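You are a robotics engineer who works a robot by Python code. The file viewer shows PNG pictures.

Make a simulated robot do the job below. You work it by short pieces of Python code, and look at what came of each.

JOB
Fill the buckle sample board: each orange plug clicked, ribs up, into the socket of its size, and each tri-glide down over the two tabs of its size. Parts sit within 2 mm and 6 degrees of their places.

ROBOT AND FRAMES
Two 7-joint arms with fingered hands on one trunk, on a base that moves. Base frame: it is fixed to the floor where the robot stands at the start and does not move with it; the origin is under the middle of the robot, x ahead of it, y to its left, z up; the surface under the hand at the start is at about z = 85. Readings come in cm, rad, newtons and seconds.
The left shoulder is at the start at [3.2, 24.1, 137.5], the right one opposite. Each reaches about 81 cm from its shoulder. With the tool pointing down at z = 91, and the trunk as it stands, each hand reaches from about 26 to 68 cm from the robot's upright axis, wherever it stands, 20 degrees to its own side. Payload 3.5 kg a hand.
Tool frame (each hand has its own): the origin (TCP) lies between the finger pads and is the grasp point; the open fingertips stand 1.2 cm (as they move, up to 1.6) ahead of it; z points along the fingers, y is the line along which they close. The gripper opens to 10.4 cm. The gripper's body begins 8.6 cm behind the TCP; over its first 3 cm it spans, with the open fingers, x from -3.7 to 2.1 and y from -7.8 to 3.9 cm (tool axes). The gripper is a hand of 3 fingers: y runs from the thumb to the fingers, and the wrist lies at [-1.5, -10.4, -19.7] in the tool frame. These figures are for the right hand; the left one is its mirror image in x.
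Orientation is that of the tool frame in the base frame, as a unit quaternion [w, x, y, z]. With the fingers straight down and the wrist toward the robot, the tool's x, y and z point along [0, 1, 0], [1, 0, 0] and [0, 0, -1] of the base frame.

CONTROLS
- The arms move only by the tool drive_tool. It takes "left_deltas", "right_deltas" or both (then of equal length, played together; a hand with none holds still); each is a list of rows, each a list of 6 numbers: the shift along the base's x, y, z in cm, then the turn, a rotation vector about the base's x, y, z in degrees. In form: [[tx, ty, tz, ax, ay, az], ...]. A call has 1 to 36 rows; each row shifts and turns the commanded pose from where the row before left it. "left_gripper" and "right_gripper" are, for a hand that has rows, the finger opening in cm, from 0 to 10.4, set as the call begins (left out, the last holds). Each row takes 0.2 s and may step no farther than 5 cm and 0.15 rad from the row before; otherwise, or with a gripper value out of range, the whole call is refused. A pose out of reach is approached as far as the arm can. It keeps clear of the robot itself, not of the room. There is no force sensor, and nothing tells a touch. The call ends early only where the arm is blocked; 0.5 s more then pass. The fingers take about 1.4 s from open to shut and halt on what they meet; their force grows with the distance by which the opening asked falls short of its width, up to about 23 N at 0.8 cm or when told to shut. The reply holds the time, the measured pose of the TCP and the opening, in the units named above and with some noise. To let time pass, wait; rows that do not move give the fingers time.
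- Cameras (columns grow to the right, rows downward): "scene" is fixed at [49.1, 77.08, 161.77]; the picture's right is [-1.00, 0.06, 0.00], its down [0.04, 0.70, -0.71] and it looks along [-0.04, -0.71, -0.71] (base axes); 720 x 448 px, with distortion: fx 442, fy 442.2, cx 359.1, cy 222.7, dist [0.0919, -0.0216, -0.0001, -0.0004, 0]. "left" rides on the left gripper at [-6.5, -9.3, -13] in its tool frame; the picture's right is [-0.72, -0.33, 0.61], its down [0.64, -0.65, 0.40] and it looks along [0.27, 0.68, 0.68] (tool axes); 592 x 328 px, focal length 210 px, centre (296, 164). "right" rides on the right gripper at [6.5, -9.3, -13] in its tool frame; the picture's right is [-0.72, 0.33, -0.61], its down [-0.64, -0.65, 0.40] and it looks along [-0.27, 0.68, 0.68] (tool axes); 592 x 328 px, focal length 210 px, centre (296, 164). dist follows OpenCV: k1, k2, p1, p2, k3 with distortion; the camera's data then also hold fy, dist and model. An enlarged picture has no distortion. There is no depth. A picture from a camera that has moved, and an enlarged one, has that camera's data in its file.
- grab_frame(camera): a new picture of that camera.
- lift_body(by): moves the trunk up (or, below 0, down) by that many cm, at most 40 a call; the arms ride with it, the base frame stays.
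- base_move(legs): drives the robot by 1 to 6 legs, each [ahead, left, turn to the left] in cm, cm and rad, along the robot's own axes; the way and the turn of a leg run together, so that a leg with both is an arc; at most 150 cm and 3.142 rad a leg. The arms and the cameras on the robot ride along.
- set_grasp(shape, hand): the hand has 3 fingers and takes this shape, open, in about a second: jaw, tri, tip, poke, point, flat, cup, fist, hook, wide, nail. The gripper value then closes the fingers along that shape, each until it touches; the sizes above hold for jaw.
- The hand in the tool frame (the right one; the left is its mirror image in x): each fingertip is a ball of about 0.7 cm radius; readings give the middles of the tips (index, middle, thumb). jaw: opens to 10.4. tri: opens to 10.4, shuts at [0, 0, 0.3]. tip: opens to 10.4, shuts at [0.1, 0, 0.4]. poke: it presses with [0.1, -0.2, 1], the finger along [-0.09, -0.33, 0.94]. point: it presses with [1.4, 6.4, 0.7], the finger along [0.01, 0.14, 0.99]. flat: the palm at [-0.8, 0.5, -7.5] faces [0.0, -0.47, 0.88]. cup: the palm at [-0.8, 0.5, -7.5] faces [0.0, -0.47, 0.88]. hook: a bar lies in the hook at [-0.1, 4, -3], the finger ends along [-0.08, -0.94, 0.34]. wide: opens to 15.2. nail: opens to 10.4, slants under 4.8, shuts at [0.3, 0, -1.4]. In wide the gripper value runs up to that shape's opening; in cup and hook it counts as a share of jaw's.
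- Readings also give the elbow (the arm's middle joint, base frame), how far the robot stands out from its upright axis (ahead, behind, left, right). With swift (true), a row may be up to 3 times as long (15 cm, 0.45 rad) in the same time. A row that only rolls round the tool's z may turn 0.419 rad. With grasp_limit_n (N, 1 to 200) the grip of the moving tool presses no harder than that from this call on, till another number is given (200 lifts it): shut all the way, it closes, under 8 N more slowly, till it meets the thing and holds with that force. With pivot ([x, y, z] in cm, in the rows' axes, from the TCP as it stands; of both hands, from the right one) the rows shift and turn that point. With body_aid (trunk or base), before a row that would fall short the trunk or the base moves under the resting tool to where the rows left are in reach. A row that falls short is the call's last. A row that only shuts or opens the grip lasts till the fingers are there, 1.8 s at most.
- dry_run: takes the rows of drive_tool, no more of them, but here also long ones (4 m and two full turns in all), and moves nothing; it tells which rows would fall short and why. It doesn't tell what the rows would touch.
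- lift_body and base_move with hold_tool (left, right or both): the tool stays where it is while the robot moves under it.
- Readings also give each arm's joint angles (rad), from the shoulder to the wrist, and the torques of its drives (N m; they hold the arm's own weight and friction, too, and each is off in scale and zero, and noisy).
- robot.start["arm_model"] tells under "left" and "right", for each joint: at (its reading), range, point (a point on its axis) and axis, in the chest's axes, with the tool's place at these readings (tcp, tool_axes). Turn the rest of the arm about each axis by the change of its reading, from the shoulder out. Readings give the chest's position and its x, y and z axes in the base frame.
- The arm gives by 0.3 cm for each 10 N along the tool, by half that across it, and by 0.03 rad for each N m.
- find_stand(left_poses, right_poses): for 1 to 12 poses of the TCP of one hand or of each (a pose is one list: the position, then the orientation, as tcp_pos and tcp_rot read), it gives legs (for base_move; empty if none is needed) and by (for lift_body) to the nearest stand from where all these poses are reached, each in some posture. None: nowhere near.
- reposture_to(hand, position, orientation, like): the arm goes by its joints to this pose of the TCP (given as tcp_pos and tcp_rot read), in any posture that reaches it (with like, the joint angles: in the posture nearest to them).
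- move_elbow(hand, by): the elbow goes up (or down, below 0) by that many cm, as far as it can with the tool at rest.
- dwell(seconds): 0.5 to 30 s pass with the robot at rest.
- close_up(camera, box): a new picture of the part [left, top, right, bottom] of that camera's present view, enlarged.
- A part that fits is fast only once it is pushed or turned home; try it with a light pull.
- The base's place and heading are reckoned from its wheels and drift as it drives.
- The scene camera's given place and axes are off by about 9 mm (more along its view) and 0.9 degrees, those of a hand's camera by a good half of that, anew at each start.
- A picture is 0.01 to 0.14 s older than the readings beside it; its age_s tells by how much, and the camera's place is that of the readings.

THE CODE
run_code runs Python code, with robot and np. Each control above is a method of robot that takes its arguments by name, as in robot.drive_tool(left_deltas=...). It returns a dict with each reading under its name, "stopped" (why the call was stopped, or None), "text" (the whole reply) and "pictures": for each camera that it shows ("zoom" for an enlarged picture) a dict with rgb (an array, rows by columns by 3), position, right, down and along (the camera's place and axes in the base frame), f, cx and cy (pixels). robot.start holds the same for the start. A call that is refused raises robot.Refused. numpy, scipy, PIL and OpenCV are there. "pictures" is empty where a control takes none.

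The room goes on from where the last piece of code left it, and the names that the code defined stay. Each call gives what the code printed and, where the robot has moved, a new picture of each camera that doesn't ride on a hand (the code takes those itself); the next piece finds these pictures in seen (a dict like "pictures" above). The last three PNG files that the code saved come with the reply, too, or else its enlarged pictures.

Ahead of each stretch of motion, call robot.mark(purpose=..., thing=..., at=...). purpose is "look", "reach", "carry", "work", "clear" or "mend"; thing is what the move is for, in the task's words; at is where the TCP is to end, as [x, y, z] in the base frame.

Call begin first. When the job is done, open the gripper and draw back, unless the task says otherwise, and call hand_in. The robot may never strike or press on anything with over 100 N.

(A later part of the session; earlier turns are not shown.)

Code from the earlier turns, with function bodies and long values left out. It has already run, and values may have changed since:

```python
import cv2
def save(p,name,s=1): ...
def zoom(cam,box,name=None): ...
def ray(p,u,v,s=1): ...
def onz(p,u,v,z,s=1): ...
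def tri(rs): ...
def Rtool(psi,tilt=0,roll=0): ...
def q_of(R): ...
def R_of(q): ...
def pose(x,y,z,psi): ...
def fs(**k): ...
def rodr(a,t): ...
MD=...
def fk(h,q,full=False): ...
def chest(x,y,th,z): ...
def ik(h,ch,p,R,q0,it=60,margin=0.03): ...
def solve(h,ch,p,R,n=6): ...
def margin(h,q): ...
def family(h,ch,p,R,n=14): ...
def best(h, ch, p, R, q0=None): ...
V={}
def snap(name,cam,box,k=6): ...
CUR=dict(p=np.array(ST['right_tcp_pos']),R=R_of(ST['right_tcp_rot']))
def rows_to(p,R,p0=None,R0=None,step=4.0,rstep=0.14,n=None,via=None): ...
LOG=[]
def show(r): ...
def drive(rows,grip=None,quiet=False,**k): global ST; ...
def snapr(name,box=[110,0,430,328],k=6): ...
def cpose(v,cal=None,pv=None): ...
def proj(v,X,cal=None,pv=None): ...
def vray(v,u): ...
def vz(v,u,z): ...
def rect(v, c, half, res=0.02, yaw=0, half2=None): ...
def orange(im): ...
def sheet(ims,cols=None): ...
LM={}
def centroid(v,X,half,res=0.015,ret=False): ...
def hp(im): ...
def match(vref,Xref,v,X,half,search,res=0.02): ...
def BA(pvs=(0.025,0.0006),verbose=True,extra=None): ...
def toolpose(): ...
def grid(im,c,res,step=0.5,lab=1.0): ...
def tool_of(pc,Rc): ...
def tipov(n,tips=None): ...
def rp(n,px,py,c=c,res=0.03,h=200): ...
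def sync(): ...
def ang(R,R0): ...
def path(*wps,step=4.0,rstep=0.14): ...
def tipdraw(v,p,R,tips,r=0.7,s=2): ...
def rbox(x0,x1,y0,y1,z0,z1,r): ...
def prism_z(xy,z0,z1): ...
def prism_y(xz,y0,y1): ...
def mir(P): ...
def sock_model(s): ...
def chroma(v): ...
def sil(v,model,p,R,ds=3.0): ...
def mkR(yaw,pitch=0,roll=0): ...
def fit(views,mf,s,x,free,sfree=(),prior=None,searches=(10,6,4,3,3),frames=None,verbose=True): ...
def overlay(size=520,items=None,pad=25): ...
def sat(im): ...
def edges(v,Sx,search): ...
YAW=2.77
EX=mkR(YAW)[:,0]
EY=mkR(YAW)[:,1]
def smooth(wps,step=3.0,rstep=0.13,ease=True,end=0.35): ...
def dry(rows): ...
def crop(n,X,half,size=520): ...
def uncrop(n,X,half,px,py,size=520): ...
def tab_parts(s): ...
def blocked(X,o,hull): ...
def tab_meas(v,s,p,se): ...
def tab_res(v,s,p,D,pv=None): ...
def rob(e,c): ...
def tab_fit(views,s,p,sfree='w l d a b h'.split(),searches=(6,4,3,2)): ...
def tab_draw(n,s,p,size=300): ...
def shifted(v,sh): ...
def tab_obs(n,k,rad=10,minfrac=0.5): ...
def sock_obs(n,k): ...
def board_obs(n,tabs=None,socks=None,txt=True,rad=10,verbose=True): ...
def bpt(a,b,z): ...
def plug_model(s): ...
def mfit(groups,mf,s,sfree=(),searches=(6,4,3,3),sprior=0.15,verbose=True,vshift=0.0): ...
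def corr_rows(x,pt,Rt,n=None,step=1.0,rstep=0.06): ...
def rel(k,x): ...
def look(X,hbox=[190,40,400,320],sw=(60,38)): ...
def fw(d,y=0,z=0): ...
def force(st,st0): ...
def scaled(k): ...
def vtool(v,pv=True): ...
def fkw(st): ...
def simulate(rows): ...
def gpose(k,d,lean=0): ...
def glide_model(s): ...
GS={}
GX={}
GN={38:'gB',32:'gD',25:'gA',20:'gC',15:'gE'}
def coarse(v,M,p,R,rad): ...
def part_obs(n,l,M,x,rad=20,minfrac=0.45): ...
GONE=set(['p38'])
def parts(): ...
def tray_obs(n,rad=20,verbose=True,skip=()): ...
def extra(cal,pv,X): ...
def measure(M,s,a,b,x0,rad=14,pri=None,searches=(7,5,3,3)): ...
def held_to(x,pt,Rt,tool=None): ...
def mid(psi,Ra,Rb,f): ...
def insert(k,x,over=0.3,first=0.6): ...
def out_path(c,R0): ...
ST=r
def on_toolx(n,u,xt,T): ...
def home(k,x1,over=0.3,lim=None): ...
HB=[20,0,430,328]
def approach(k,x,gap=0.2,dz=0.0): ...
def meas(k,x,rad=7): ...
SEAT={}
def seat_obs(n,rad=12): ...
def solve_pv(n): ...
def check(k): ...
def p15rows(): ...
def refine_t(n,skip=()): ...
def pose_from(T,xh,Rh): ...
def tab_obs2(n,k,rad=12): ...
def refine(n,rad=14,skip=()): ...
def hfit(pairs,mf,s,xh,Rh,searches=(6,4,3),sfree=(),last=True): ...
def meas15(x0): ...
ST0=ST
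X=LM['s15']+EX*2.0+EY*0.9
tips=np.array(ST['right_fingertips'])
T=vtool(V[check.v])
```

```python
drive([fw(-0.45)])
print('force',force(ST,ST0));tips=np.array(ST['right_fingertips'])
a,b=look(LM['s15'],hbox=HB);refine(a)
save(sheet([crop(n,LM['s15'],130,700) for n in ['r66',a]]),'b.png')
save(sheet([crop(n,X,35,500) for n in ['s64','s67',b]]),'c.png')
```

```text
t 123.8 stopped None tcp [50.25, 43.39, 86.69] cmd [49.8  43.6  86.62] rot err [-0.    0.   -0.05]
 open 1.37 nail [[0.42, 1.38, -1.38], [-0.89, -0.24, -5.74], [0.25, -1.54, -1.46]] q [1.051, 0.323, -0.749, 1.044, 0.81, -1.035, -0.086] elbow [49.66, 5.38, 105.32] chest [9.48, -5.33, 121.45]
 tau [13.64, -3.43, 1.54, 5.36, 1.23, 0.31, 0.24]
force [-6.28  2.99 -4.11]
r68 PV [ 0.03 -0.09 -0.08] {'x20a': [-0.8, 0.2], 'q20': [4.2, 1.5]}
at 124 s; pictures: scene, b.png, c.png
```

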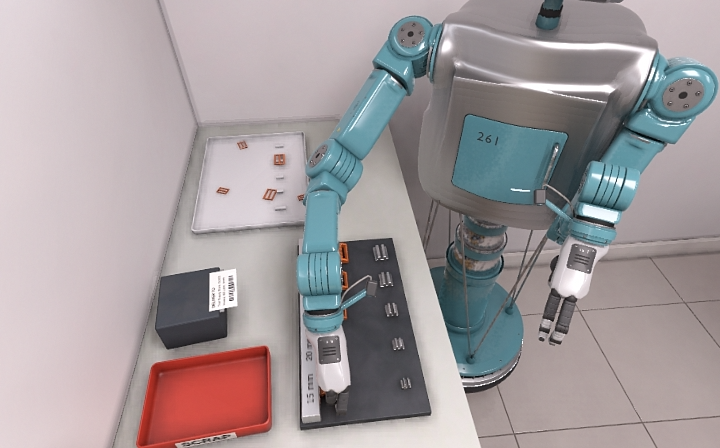

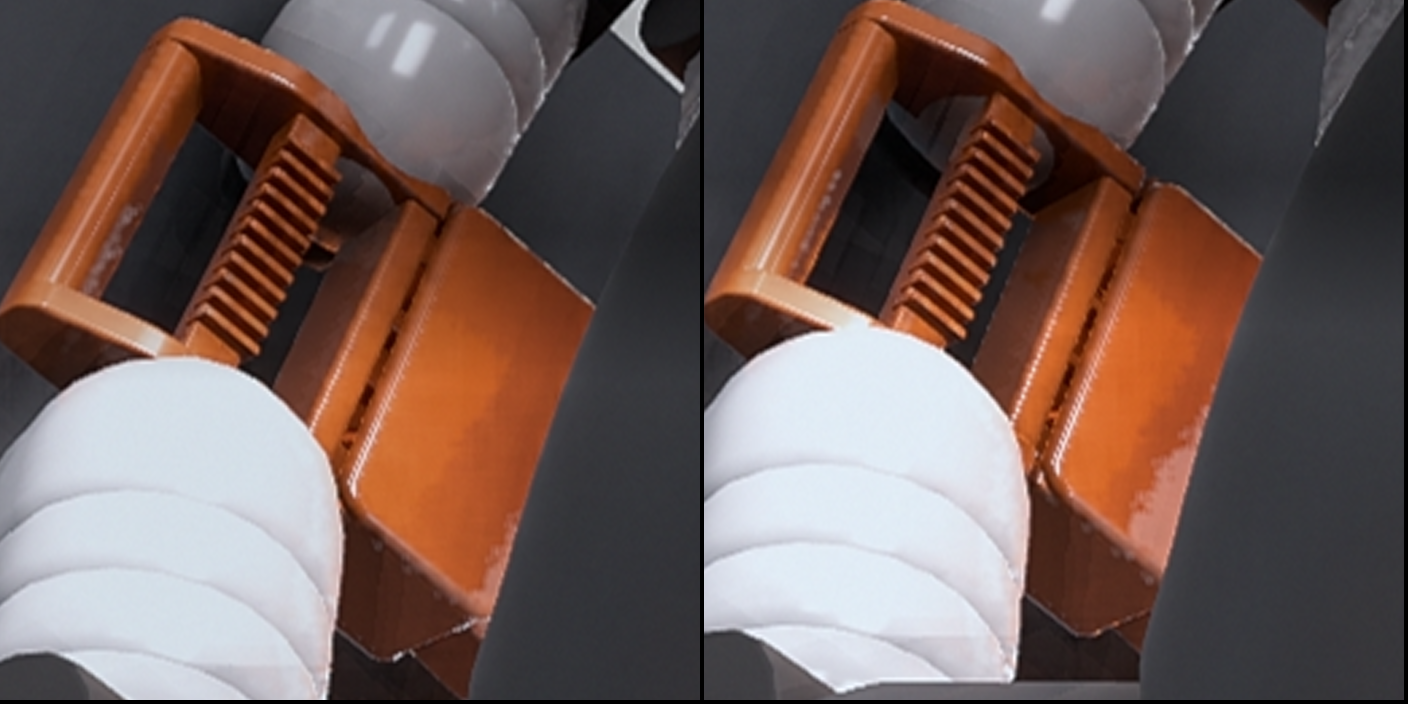

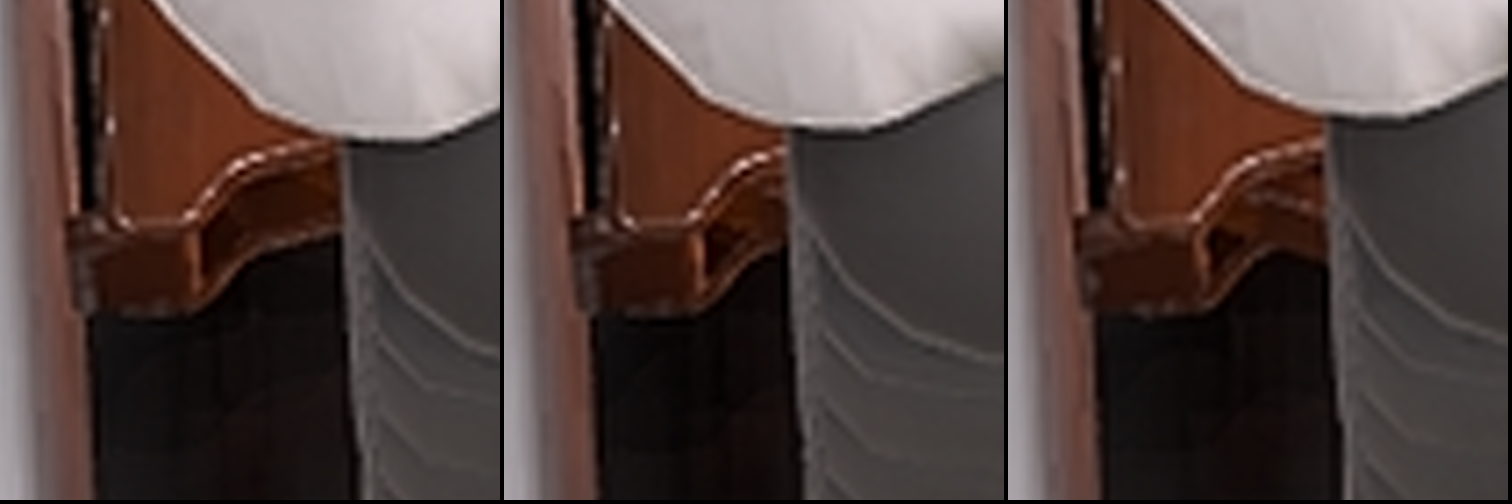

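```python
SEAT[15]=-0.04;ACT=None
print(robot.start['arm_model']['right'].keys() if isinstance(robot.start['arm_model']['right'],dict) else type(robot.start['arm_model']['right']))
nl=[(r['right_opening'],r['right_fingertips']) for r,_,_ in LOG if r.get('right_shape')=='nail'];
for o,t in sorted(nl)[::3]+sorted(nl)[-3:]: print(o,t)
for k in [38,32,25,20,15]:
    for psi in (2.8,92.8):
        p=LM['t%d'%k].copy();p[2]=86.6;R=Rtool(psi)
        r1=rows_to(CUR['p']+[0,0,5],CUR['R'],n=1);r2=rows_to([55,15,92],Rtool((psi+93)/2),p0=CUR['p']+[0,0,5],R0=CUR['R'],n=2)
        r3=rows_to(p+[0,0,4],R,p0=[55,15,92],R0=Rtool((psi+93)/2),n=4);r4=[[0,0,-4,0,0,0]]
        print(k,psi,end=' ');dry(r1+r2+r3+r4);simulate(r1+r2+r3+r4)
```

```text
dict_keys(['at', 'range', 'point', 'axis', 'slides', 'tcp', 'tool_axes'])
1.37 [[0.42, 1.38, -1.38], [-0.89, -0.24, -5.74], [0.25, -1.54, -1.46]]
1.39 [[0.47, 1.31, -1.34], [-0.89, -0.24, -5.74], [0.45, -1.68, -1.47]]
1.47 [[0.33, 1.37, -1.36], [-0.88, -0.23, -5.76], [0.3, -1.6, -1.47]]
1.47 [[0.33, 1.37, -1.36], [-0.88, -0.23, -5.76], [0.3, -1.6, -1.47]]
1.51 [[0.35, 1.36, -1.45], [-0.82, -0.48, -4.98], [0.22, -1.57, -1.6]]
2.09 [[0.22, 1.72, -1.43], [-0.92, -0.27, -5.79], [0.12, -1.99, -1.33]]
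2.09 [[0.25, 1.75, -1.4], [-0.92, -0.27, -5.79], [0.12, -1.99, -1.33]]
2.18 [[0.31, 1.84, -1.36], [-0.95, -0.37, -5.79], [0.15, -1.91, -1.52]]
2.42 [[0.27, 1.72, -1.51], [-0.79, -0.39, -4.81], [0.16, -2.04, -1.63]]
2.76 [[0.21, 2.16, -1.3], [-0.92, -0.27, -5.79], [0.09, -2.28, -1.55]]
2.81 [[0.22, 2.1, -1.38], [-0.88, -0.31, -5.79], [0.23, -2.31, -1.52]]
2.84 [[0.22, 2.1, -1.38], [-0.89, -0.42, -5.37], [0.23, -2.31, -1.52]]
2.94 [[0.26, 2.21, -1.38], [-0.91, -0.23, -4.72], [0.19, -2.29, -1.4]]
3.73 [[0.22, 2.63, -1.37], [-0.93, -0.35, -4.59], [0.17, -2.55, -1.52]]
3.73 [[0.22, 2.63, -1.37], [-0.93, -0.35, -4.59], [0.17, -2.55, -1.52]]
4.25 [[0.14, 2.87, -1.33], [-0.89, -0.32, -4.82], [0.08, -2.73, -1.57]]
4.34 [[0.07, 2.82, -1.45], [-0.86, -0.39, -4.72], [0.08, -2.86, -1.5]]
38 2.8 8 rows: every row is in reach
sim elbow end [ 55.36   4.79 115.65] min y -19.8 min z 103.2 q [ 1.53  0.53 -2.03  2.3   0.97 -1.91  2.95] True
38 92.8 8 rows: right hand would fall short: row 7 (row 7: joint 4 at its end (1 is at the shoulder); short by 2.7 cm and 0.0 rad; another posture of the arm reaches the last pose; with body_aid the robot looks for a place from which the rows are in reach)
sim elbow end [ 58.87 -19.73 108.37] min y -23.1 min z 104.5 q [ 0.44  1.16 -0.92  2.48  0.45 -1.07  0.79] False
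32 2.8 8 rows: every row is in reach
sim elbow end [ 53.37   6.71 114.56] min y -19.8 min z 102.4 q [ 1.49  0.45 -1.88  2.03  0.97 -1.9   2.73] True
32 92.8 8 rows: every row is in reach
sim elbow end [ 53.89 -14.38 100.18] min y -23.1 min z 100.2 q [ 0.42  0.78 -0.68  2.27  0.53 -1.29  0.49] True
25 2.8 8 rows: every row is in reach
sim elbow end [ 50.25   8.88 112.62] min y -19.8 min z 101.8 q [ 1.41  0.32 -1.73  1.71  0.89 -1.9   2.49] True
25 92.8 8 rows: every row is in reach
sim elbow end [51.83 -7.37 99.14] min y -23.1 min z 99.1 q [ 0.61  0.59 -0.75  2.01  0.54 -1.31  0.42] True
20 2.8 8 rows: every row is in reach
sim elbow end [ 45.03  10.97 109.5 ] min y -19.8 min z 101.4 q [ 1.29  0.13 -1.48  1.31  0.66 -1.89  2.18] True
20 92.8 8 rows: every row is in reach
sim elbow end [49.21 -0.89 99.79] min y -23.1 min z 99.8 q [ 0.77  0.4  -0.79  1.71  0.55 -1.27  0.33] True
15 2.8 8 rows: every row is in reach
sim elbow end [ 35.35  14.   109.58] min y -19.8 min z 101.1 q [ 1.24 -0.21 -1.12  0.65  0.26 -1.7   1.84] True
15 92.8 8 rows: every row is in reach
sim elbow end [ 46.     5.37 102.3 ] min y -23.1 min z 102.0 q [ 0.94  0.22 -0.81  1.32  0.56 -1.16  0.23] True
at 124 s; pictures: scene
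```

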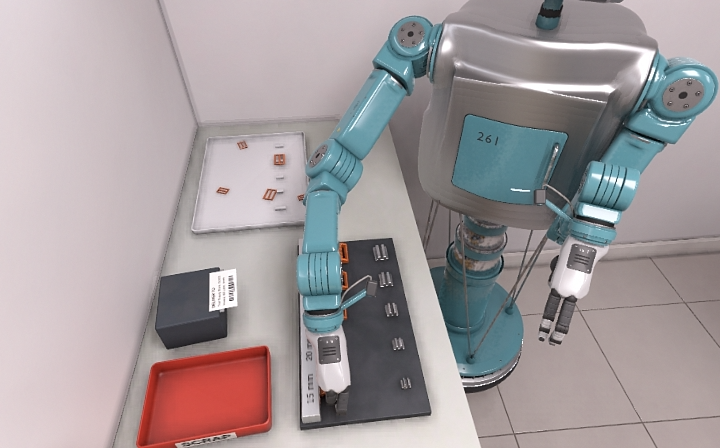

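```python
print(MD['right']['rg'])
ims=[]
for k in [38,32,25,20,15]:
    X=LM[GN[k]];best=[]
    for n,v in V.items():
        if v['cam']!='right' or 'rgb' not in v: continue
        pc,Rc=cpose(v);Y=(X-pc)@Rc
        if Y[2]<=0: continue
        u=proj(v,X);h,w=v['rgb'].shape[:2]
        if 80<u[0]<w-80 and 80<u[1]<h-80:
            patch=v['rgb'][int(u[1])-40:int(u[1])+40,int(u[0])-40:int(u[0])+40].astype(int)
            if ((patch[...,0]-patch[...,2])>50).mean()>0.15: best.append((np.linalg.norm(Y),n,v['f']/Y[2]))
    best.sort();print(k,[(round(a),n) for a,n,_ in best[:6]])
    d,n,s=best[0];ims.append(crop(n,X,s*3.2,500))
save(sheet(ims,3),'b.png')
v=snap('sT','scene',[190,120,330,240])
c=np.array([69,-17,85.4]);save(grid(rect(v,c,15,0.03,0,18),c,0.03,1,2),'c.png')
```

```text
[[-1.15  2.97]
 [-0.4   2.57]
 [-2.57  2.57]
 [ 0.03  2.51]
 [-2.86  2.86]
 [-2.01  2.01]
 [-3.    3.  ]]
38 [(18, 'r21'), (18, 'r15'), (21, 'r16'), (27, 'r26')]
32 [(18, 'r16'), (20, 'r3'), (20, 'r54'), (21, 'r43'), (21, 'r55'), (22, 'r41')]
25 [(23, 'r28'), (23, 'r27'), (24, 'r29'), (33, 'r54'), (34, 'r55'), (34, 'r53')]
20 [(17, 'r54'), (17, 'r41'), (17, 'r35'), (17, 'r55'), (18, 'r32'), (18, 'r53')]
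15 [(27, 'r43'), (27, 'r2'), (28, 'r41'), (42, 'r1')]
at 124 s; pictures: b.png, c.png
```

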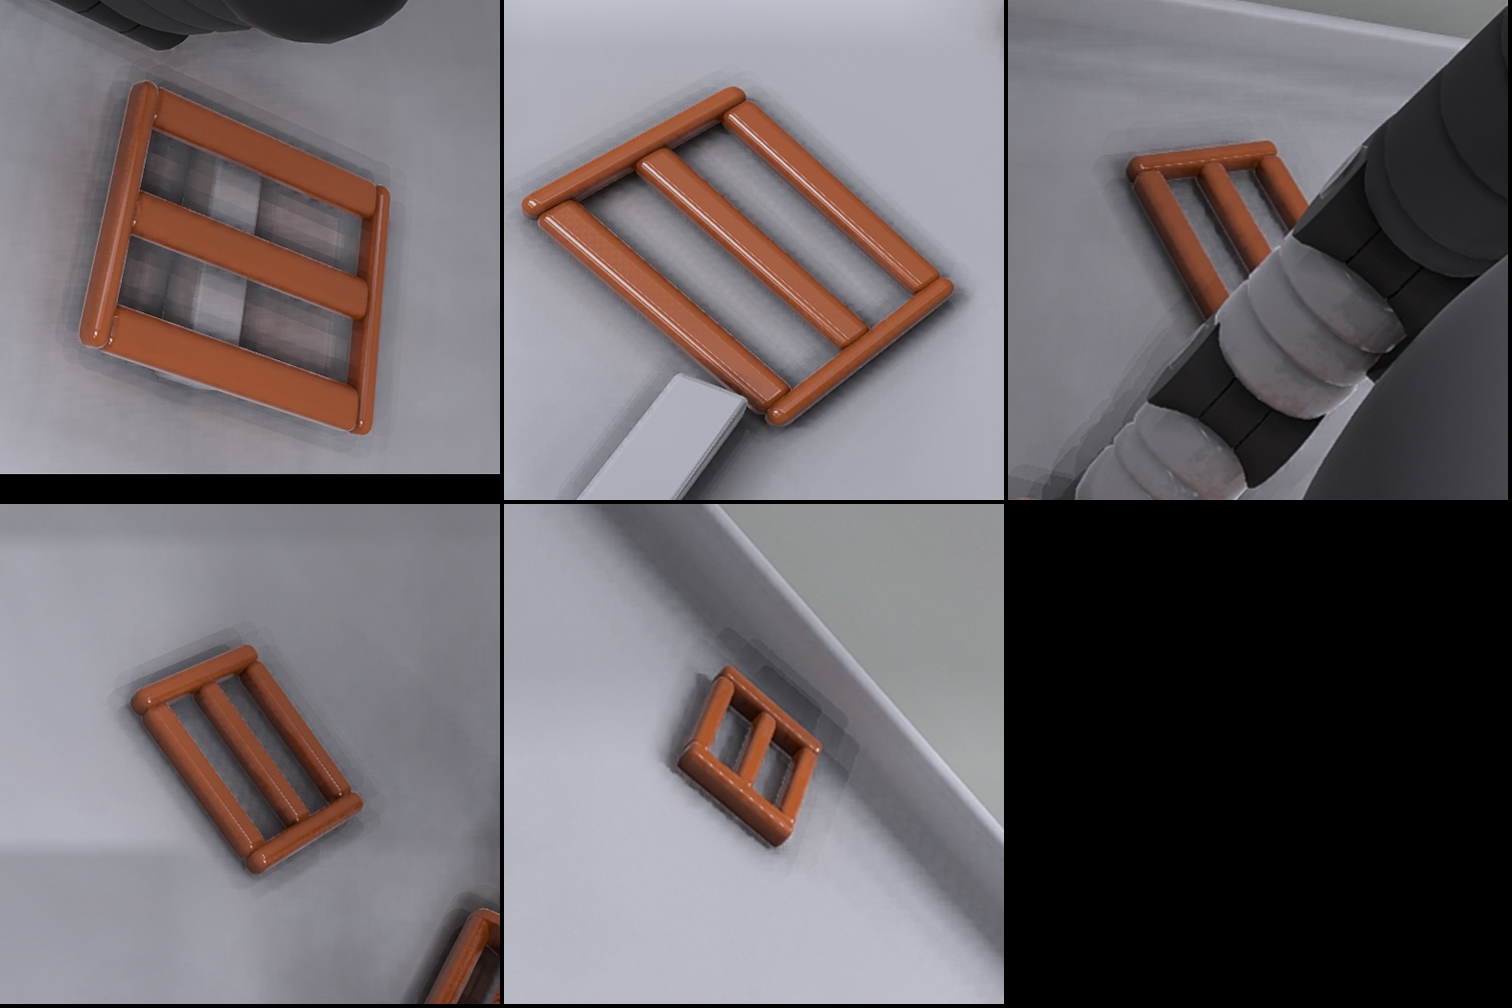

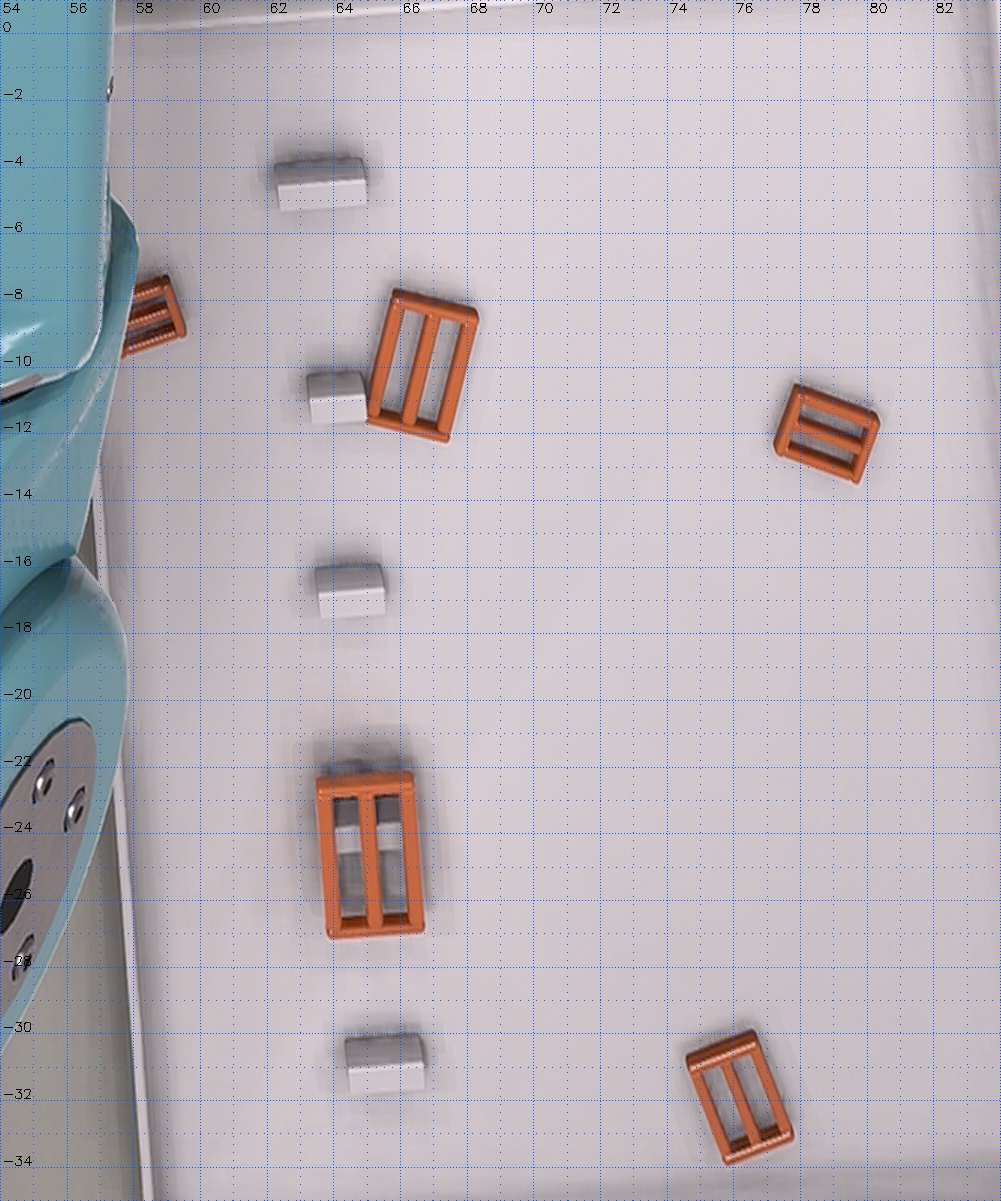

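```python
def gpose(k,z=84.7,psi=None,along=0,x=None):
    x=np.r_[LM[GN[k]],GX[k][3:]] if x is None else x
    R=Rtool(x[3] if psi is None else psi);p=x[:3]+mkR(x[3])@[0,along,0]-R@np.array([0.19,-0.05,0]);p[2]=z;return p,R
pg,Rg=gpose(20,86.8)
p0=CUR['p']+EX*0.4
rows=[fw(0.4)]
sv=CUR['p'].copy();CUR['p']=p0
rows+=smooth([(p0+[0,0,1.6],CUR['R'],1.6),(p0+[0,-1,5],CUR['R'],3.5),([58,12,92],Rtool(85),4.8),([70,-4,91],Rtool(75),4.8),(pg+[0,0,2],Rg,4.0),(pg,Rg,1.5)])
CUR['p']=sv
print(len(rows));ok=dry(rows);simulate(rows)
if ok:
    robot.mark(purpose='clear',thing='15 mm plug',at=[float(a) for a in p0+[0,-1,5]])
    drive([[0]*6],grip=3.0,quiet=True)
    drive(rows[:3],quiet=True)
    robot.mark(purpose='reach',thing='20 mm tri-glide',at=[float(a) for a in pg])
    drive(rows[3:])
    a,b=look(LM['gC'],hbox=HB);refine_t(a);T=vtool(V[a]);print(T[0],ang(T[1],Rg))
    xs,_=mfit([[[b,a],np.r_[LM['gC'],GX[20][3:]],[0,1,2,3],{2:0.05}]],glide_model,GS[20],searches=(10,6,4,3),vshift=0.2);save(sheet(overlay(700,pad=90)),'b.png')
    snap('sP15','scene',[290,375,380,431]);save(crop('sP15',LM['s15'],110,700),'c.png')
```

```text
19
19 rows: every row is in reach
sim elbow end [ 60.13 -22.14 129.  ] min y -23.5 min z 104.5 q [-0.22  1.95 -1.02  1.41  0.87  0.64  0.93] True
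t 130.0 stopped None tcp [78.8, -12.07, 86.81] cmd [ 78.99 -11.99  86.8 ] rot err [-0.36 -0.05  0.22]
 open 2.91 nail [[0.14, 2.2, -1.23], [-0.78, -0.38, -4.67], [0.21, -2.34, -1.48]] q [-0.302, 1.965, -0.995, 1.412, 0.93, 0.665, 0.895] elbow [60.06, -21.2, 129.3] chest [9.38, -5.33, 121.65]
 tau [5.02, 14.66, 0.64, -2.98, 0.37, 0.24, 0.04]
r69 res {'gD': [0.0, -0.1], 'gC': [0.1, 0.1]} PV [ 0.04 -0.01  0.02]
[ 78.97 -12.14  86.85] [-0.35  0.07  0.22]
['s69', 'r69'] [ 78.794 -11.966  85.446  69.507   0.      0.   ] sd [0.007 0.006 0.01  0.247]
[('s69', 108, 0.15, [-0.1, 0.1, 0.0]), ('r69', 304, 0.49, [1.1, 0.0, 0.0])]
at 130 s; pictures: scene, b.png, c.png
```

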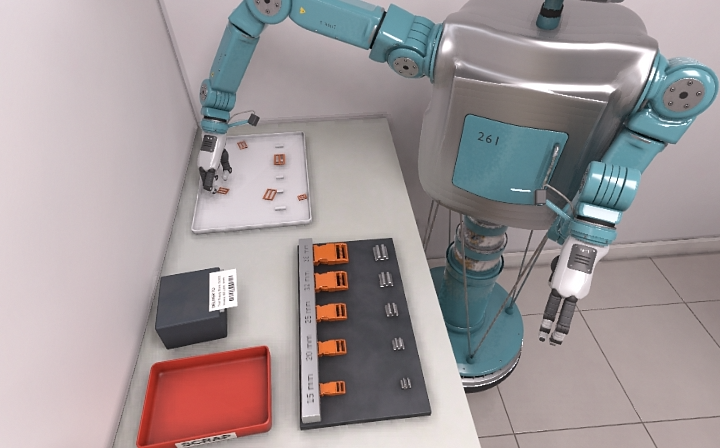

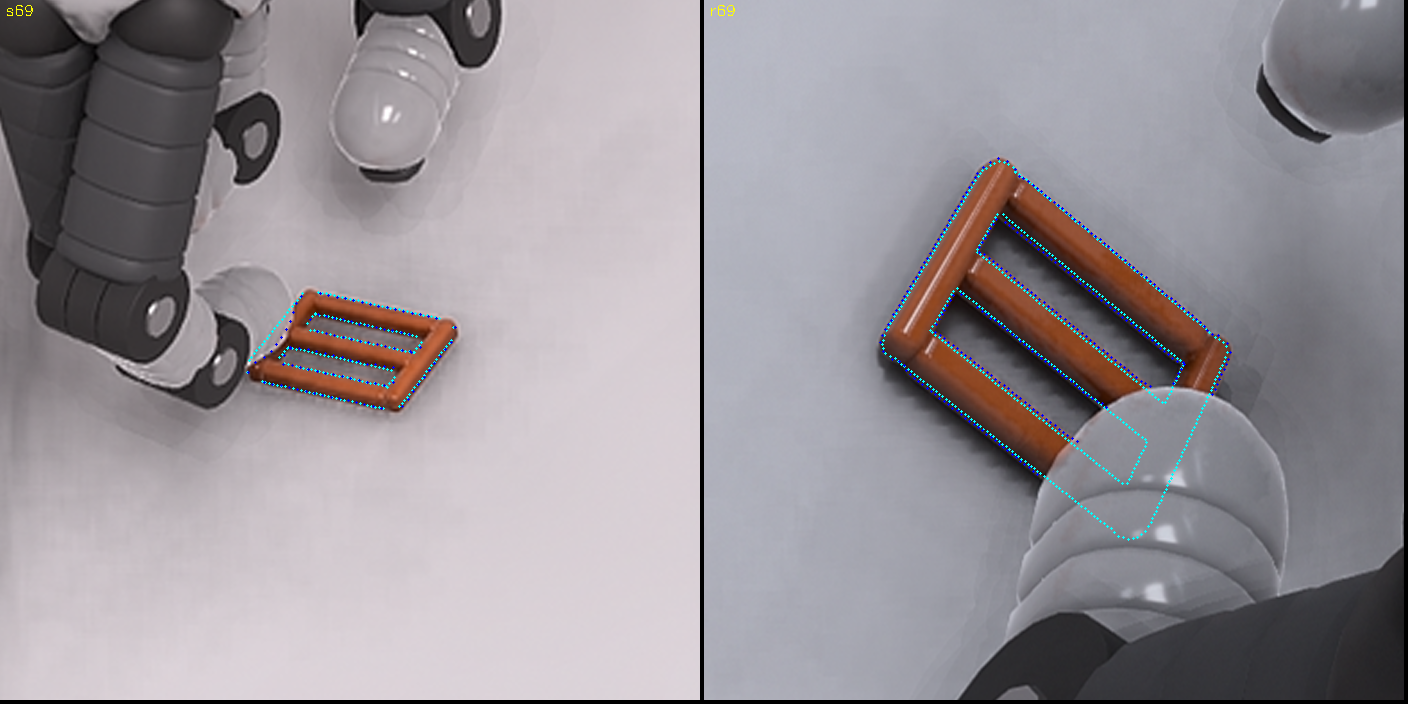

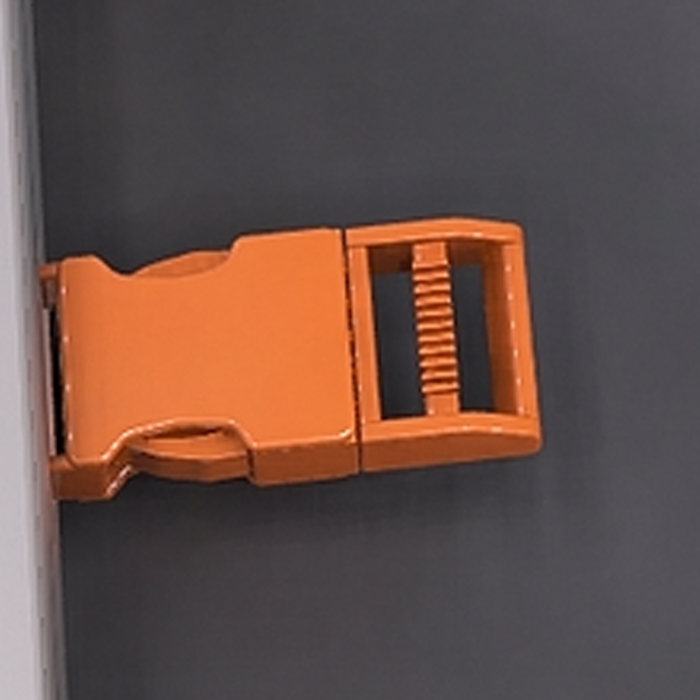

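```python
T=vtool(V['r69']);tips=np.array(ST['right_fingertips'])
def cropm(n,X,half,size=700,step=10):
    v=V[n];u=proj(v,X);im=crop(n,X,half,size);k=size/(2*half)
    for val in range(int((u[0]-half)//step+1)*step,int(u[0]+half),step):
        px=int(round((val-u[0])*k+size/2));im[:8,min(px,size-1)]=(255,0,0);im[::12,min(px,size-1)]=(255,0,0);cv2.putText(im,str(val),(px+1,20),0,0.4,(255,0,0),1)
    for val in range(int((u[1]-half)//step+1)*step,int(u[1]+half),step):
        px=int(round((val-u[1])*k+size/2));im[min(px,size-1),::12]=(255,0,0);cv2.putText(im,str(val),(1,px-2),0,0.4,(255,0,0),1)
    for t in (tips[0],tips[2]):
        q=(proj(v,T[0]+T[1]@t)-u)*k+size/2;cv2.circle(im,tuple(q.round().astype(int)),3,(0,255,0),-1)
        cv2.circle(im,tuple(q.round().astype(int)),int(0.7*k*v['f']/np.linalg.norm(T[0]+T[1]@t-cpose(v)[0])),(0,255,0),1)
    return im
save(sheet([cropm('s69',T[0]+T[1]@tips[2],35),cropm('r69',T[0]+T[1]@tips[0],90,step=20)]),'b.png')
```

```text
at 130 s; pictures: b.png
```

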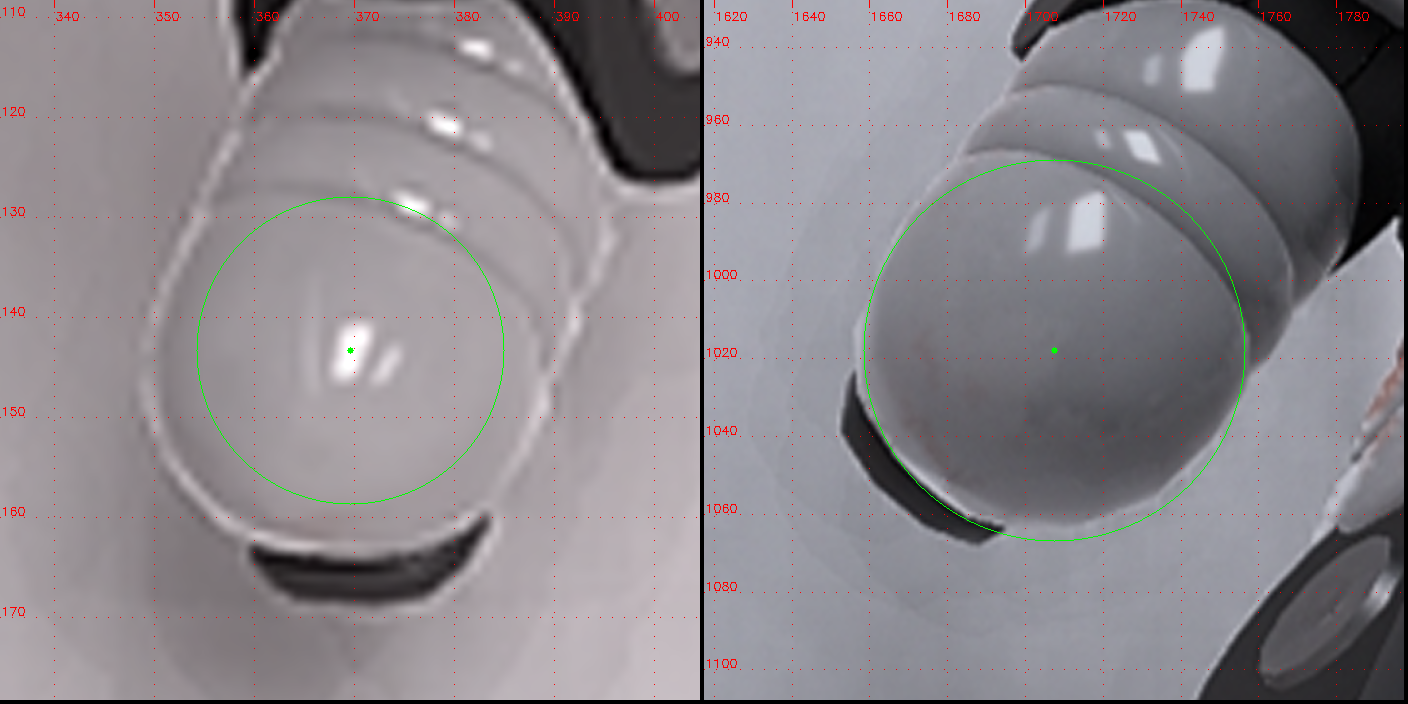

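```python
LM['gC']=xs[0][:3].copy();GX[20]=xs[0].copy()
STh=ST
pt,Rt=gpose(20,84.62);d=pt-T[0];rv=ang(Rt,T[1]);print(d,rv)
robot.mark(purpose='reach',thing='20 mm tri-glide',at=[float(a) for a in pt])
drive([list(np.r_[d[:2],d[2]*0.5,rv]),[0,0,d[2]*0.32,0,0,0],[0,0,d[2]*0.18,0,0,0]])
a,b=look(LM['gC'],hbox=HB);refine_t(a);T=vtool(V[a]);print(T[0],pt,ang(T[1],Rt),force(ST,STh))
save(sheet([crop(a,LM['gC'],260,750),crop(b,LM['gC'],90,750)]),'b.png')
```

```text
[ 0.02  0.16 -2.23] [ 0.35 -0.07 -0.57]
t 131.0 stopped None tcp [78.79, -11.8, 84.77] cmd [ 79.01 -11.83  84.57] rot err [-0.22  0.16  0.32]
 open 2.92 nail [[0.17, 2.22, -1.41], [-0.78, -0.38, -4.67], [0.21, -2.34, -1.48]] q [-0.319, 1.895, -0.941, 1.377, 0.908, 0.627, 0.888] elbow [60.57, -21.79, 127.23] chest [9.37, -5.33, 121.65]
 tau [4.79, 14.48, 0.52, -2.6, 0.3, 0.27, 0.03]
r70 res {'gD': [0.1, 0.2], 'gC': [-0.3, -0.2]} PV [-0.01  0.01 -0.07]
[ 78.94 -11.84  84.71] [ 78.99 -11.99  84.62] [0.21 0.01 0.07] [-0.64 -0.09 -0.26]
at 131 s; pictures: scene, b.png
```

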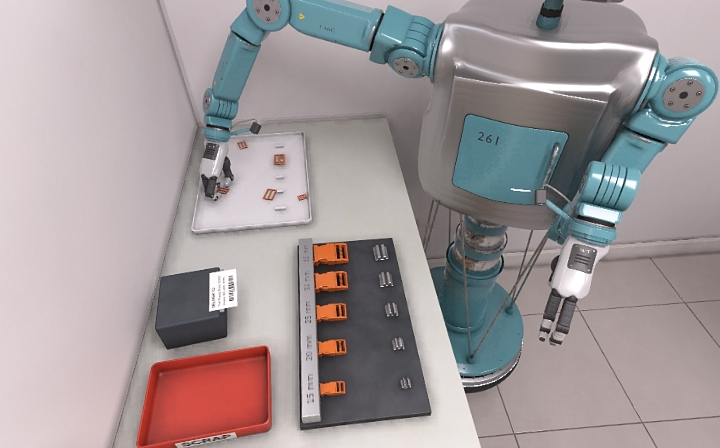

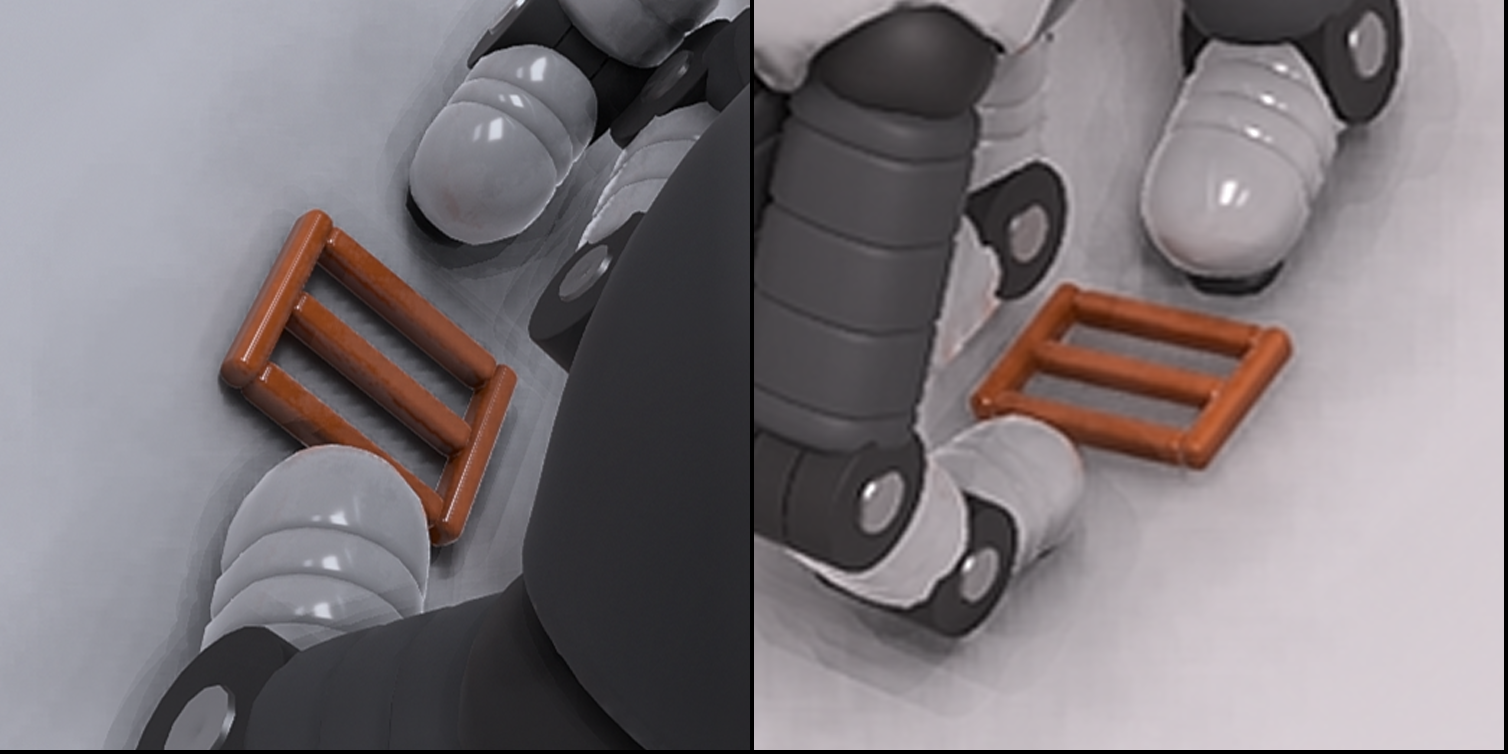

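```python
drive([[0]*6],grip=0,grasp_limit_n=5)
a0,b0=look(LM['gC'],hbox=HB);refine_t(a0,skip=('gC',))
im0=[crop(a0,LM['gC'],260,600),crop(b0,LM['gC'],90,600)]
save(sheet(im0),'b.png')
```

```text
t 132.1 stopped None tcp [78.77, -11.79, 84.74] cmd [ 79.01 -11.83  84.57] rot err [-0.2   0.28  0.32]
 open 1.58 nail [[0.33, 1.47, -1.4], [-0.8, -0.42, -4.89], [0.36, -1.72, -1.48]] q [-0.319, 1.895, -0.941, 1.377, 0.908, 0.627, 0.888] elbow [60.57, -21.79, 127.23] chest [9.39, -5.33, 121.65]
 tau [4.07, 14.43, 0.92, -3.37, 0.26, 0.25, 0.04]
r71 res {'gD': [-0.0, 0.1]} PV [-0.01 -0.02 -0.02]
at 132 s; pictures: scene, b.png
```

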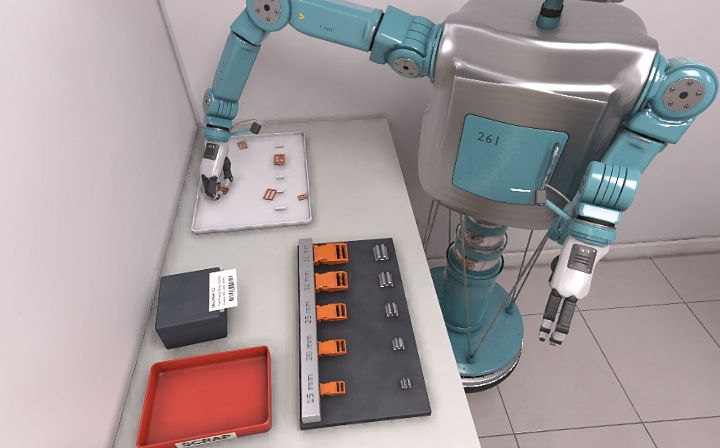

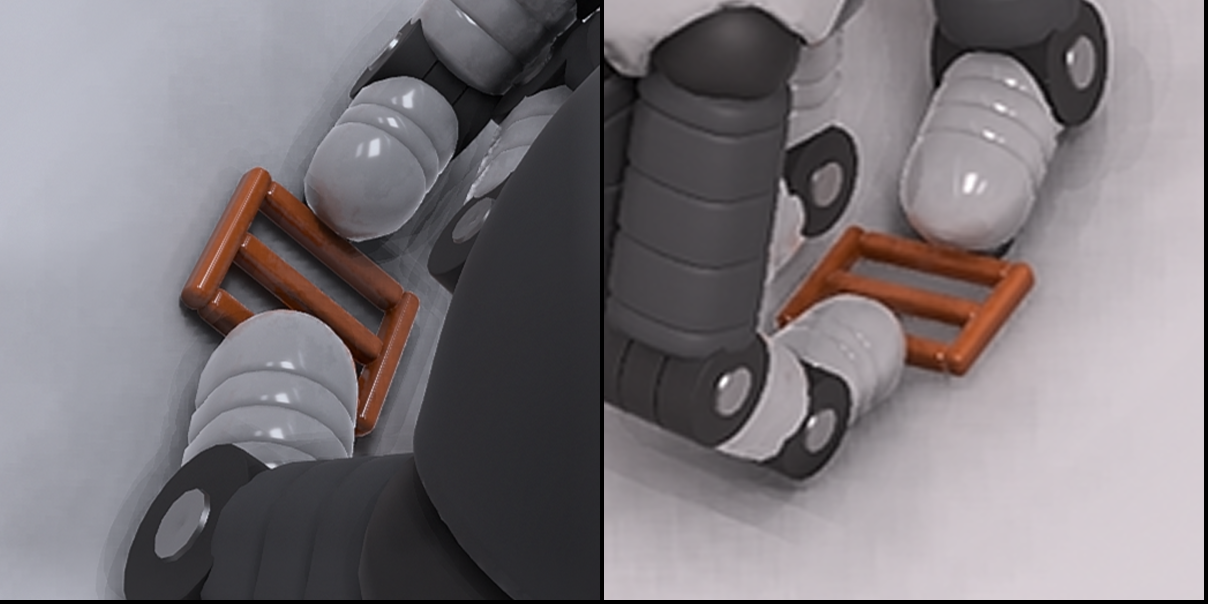

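```python
GONE.add('gC')
robot.mark(purpose='carry',thing='20 mm tri-glide',at=[float(a) for a in LM['t20']+[0,0,0.8]])
drive([[0,0,0.8,0,0,0]]*2)
x0=GX[20]+[0,0.1,1.5,0,0,0]
a,b=look(x0[:3],hbox=HB);refine_t(a);T=vtool(V[a])
x=measure(glide_model,GS[20],a,b,x0,pri={3:5,4:8,5:8},searches=(9,6,4,3));save(sheet(overlay(750,pad=60)),'b.png')
xh=T[1].T@(x[:3]-T[0]);Rh=T[1].T@mkR(*x[3:]);print(T[0],xh)
```

```text
t 133.0 stopped None tcp [78.81, -11.99, 86.41] cmd [ 79.01 -11.83  86.17] rot err [-0.22  0.16  0.32]
 open 1.34 nail [[0.33, 1.45, -1.31], [-0.77, -0.36, -5.6], [0.36, -1.72, -1.48]] q [-0.295, 1.944, -0.984, 1.403, 0.927, 0.653, 0.894] elbow [60.31, -21.73, 128.68] chest [9.39, -5.33, 121.65]
 tau [5.02, 15.51, 0.6, -2.9, 0.38, 0.39, 0.06]
r72 res {'gD': [0.0, -0.0]} PV [-0.    0.01  0.01]
['s72', 'r72'] [ 78.967 -11.987  86.947  68.021   2.305  -5.097] sd [0.008 0.007 0.011 0.264 0.34  0.335]
[('s72', 97, 0.75, [-0.1, 0.1, 0.1]), ('r72', 309, 0.34, [1.0, 0.0, 0.0])]
[ 79.06 -11.99  86.33] [ 0.09 -0.03 -0.62]
at 133 s; pictures: scene, b.png
```

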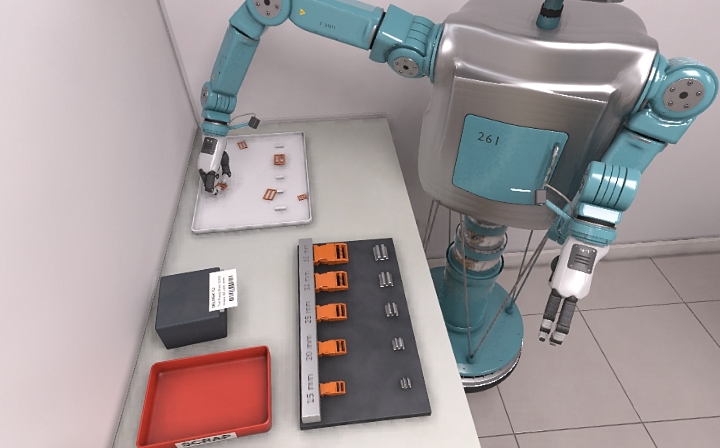

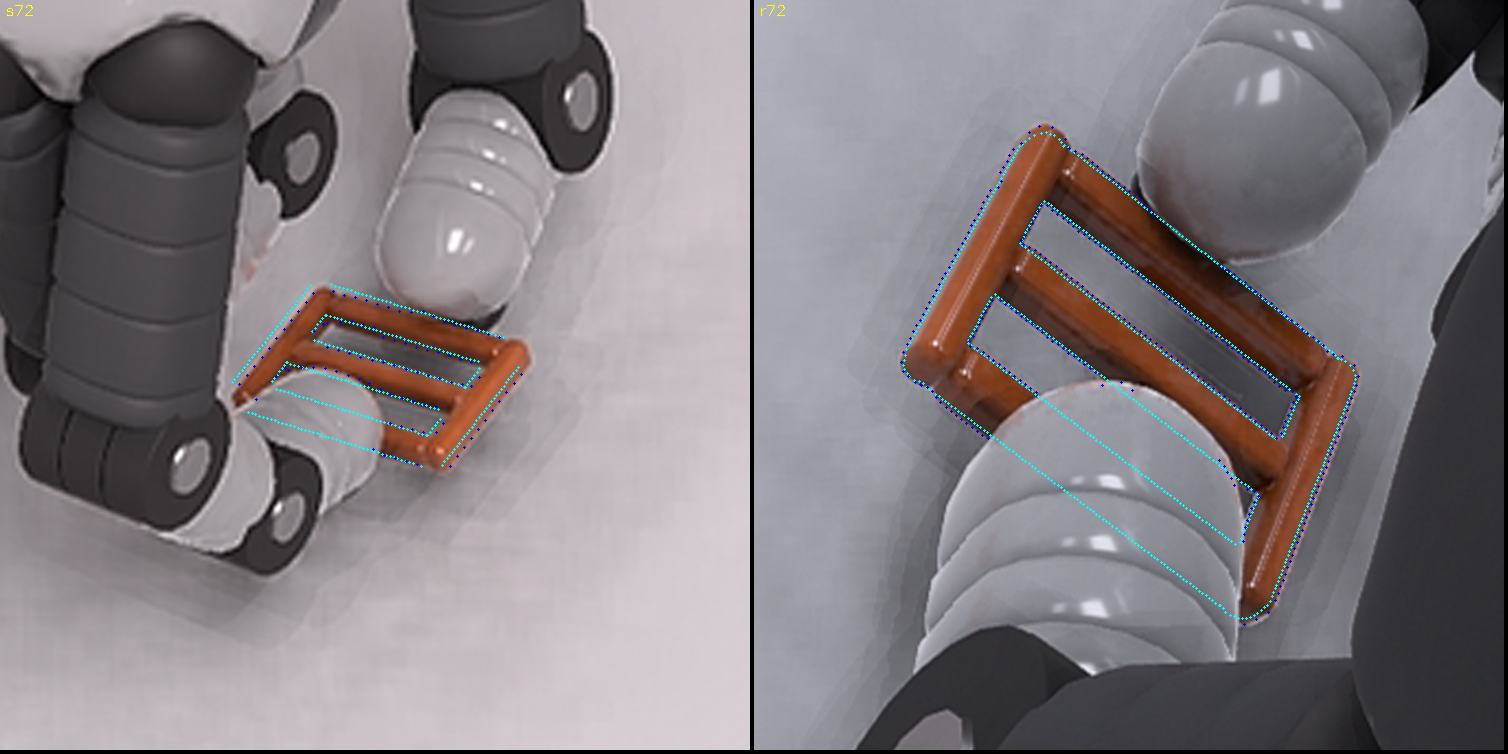

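```python
PR=[(a,b)]
CUR['p'],CUR['R']=T[0].copy(),T[1].copy()
def place_pose(k,h,xh,Rh):
    R=mkR(YAW)@Rh.T;return LM['t%d'%k]+[0,0,h]-R@xh,R
ph,Rp=place_pose(20,1.65,xh,Rh);print(ph,ang(Rp,Rtool(2.8)))
R0=CUR['R']
rows=smooth([(T[0]+[-0.5,0.5,2.5],R0,1.5),([72,-5,91],mid(0,R0,Rp,0.15),3.5),([58,10,91.3],mid(0,R0,Rp,0.5),4.2),(ph+[3,-4,2.6],mid(0,R0,Rp,0.97),4.2),(ph+[0,0,1.2],Rp,2.5),(ph,Rp,1.0)])
ok=dry(rows);simulate(rows)
if ok:
    drive(rows)
    x0=pose_from(toolpose(),xh,Rh)
    a,b=look(x0[:3],hbox=[20,0,592,328]);refine(a,skip=('t20',));T=vtool(V[a]);save(V[a],'a.png',0.4)
    x=measure(glide_model,GS[20],a,b,pose_from(T,xh,Rh),pri={3:5,4:8,5:8},searches=(9,6,4,3));save(sheet(overlay(750,pad=60)),'b.png')
    print(T[0],T[1].T@(x[:3]-T[0]),mkR(YAW).T@(x[:3]-LM['t20']))
```

```text
[38.99 35.38 88.04] [ 5.23 -2.19  1.47]
19 rows: every row is in reach
sim elbow end [ 57.09   2.1  127.37] min y -23.8 min z 127.1 q [-1.12  2.54  0.55  1.96  2.83  1.    0.19] False
t 138.0 stopped None tcp [39.1, 35.36, 87.92] cmd [38.99 35.38 88.04] rot err [ 0.17 -0.1  -0.06]
 open 1.37 nail [[0.45, 1.43, -1.33], [-0.82, -0.26, -5.69], [0.36, -1.72, -1.48]] q [1.386, 0.183, -1.632, 1.44, 0.731, -1.848, 2.335] elbow [46.45, 11.1, 112.09] chest [9.47, -5.29, 121.45]
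 tau [15.0, 0.48, 4.68, 1.24, -0.6, -0.31, 0.14]
r73 PV [ 0.02  0.11 -0.03] {'x15a': [-0.1, 0.3], 'x15b': [-0.3, 0.0], 'x20a': [-0.5, -0.4], 'q20': [-0.4, -1.0], 'q15': [1.0, -0.0]}
['s73', 'r73'] [39.057 35.492 88.542  3.569 -1.277 -0.792] sd [0.007 0.005 0.01  0.25  0.342 0.357]
[('s73', 172, 0.35, [0.3, 0.0, 0.3]), ('r73', 314, 0.43, [1.0, 0.1, 0.0])]
[39.12 35.43 87.94] [ 0.12 -0.03 -0.6 ] [0.13 0.08 1.54]
at 138 s; pictures: scene, a.png, b.png
```

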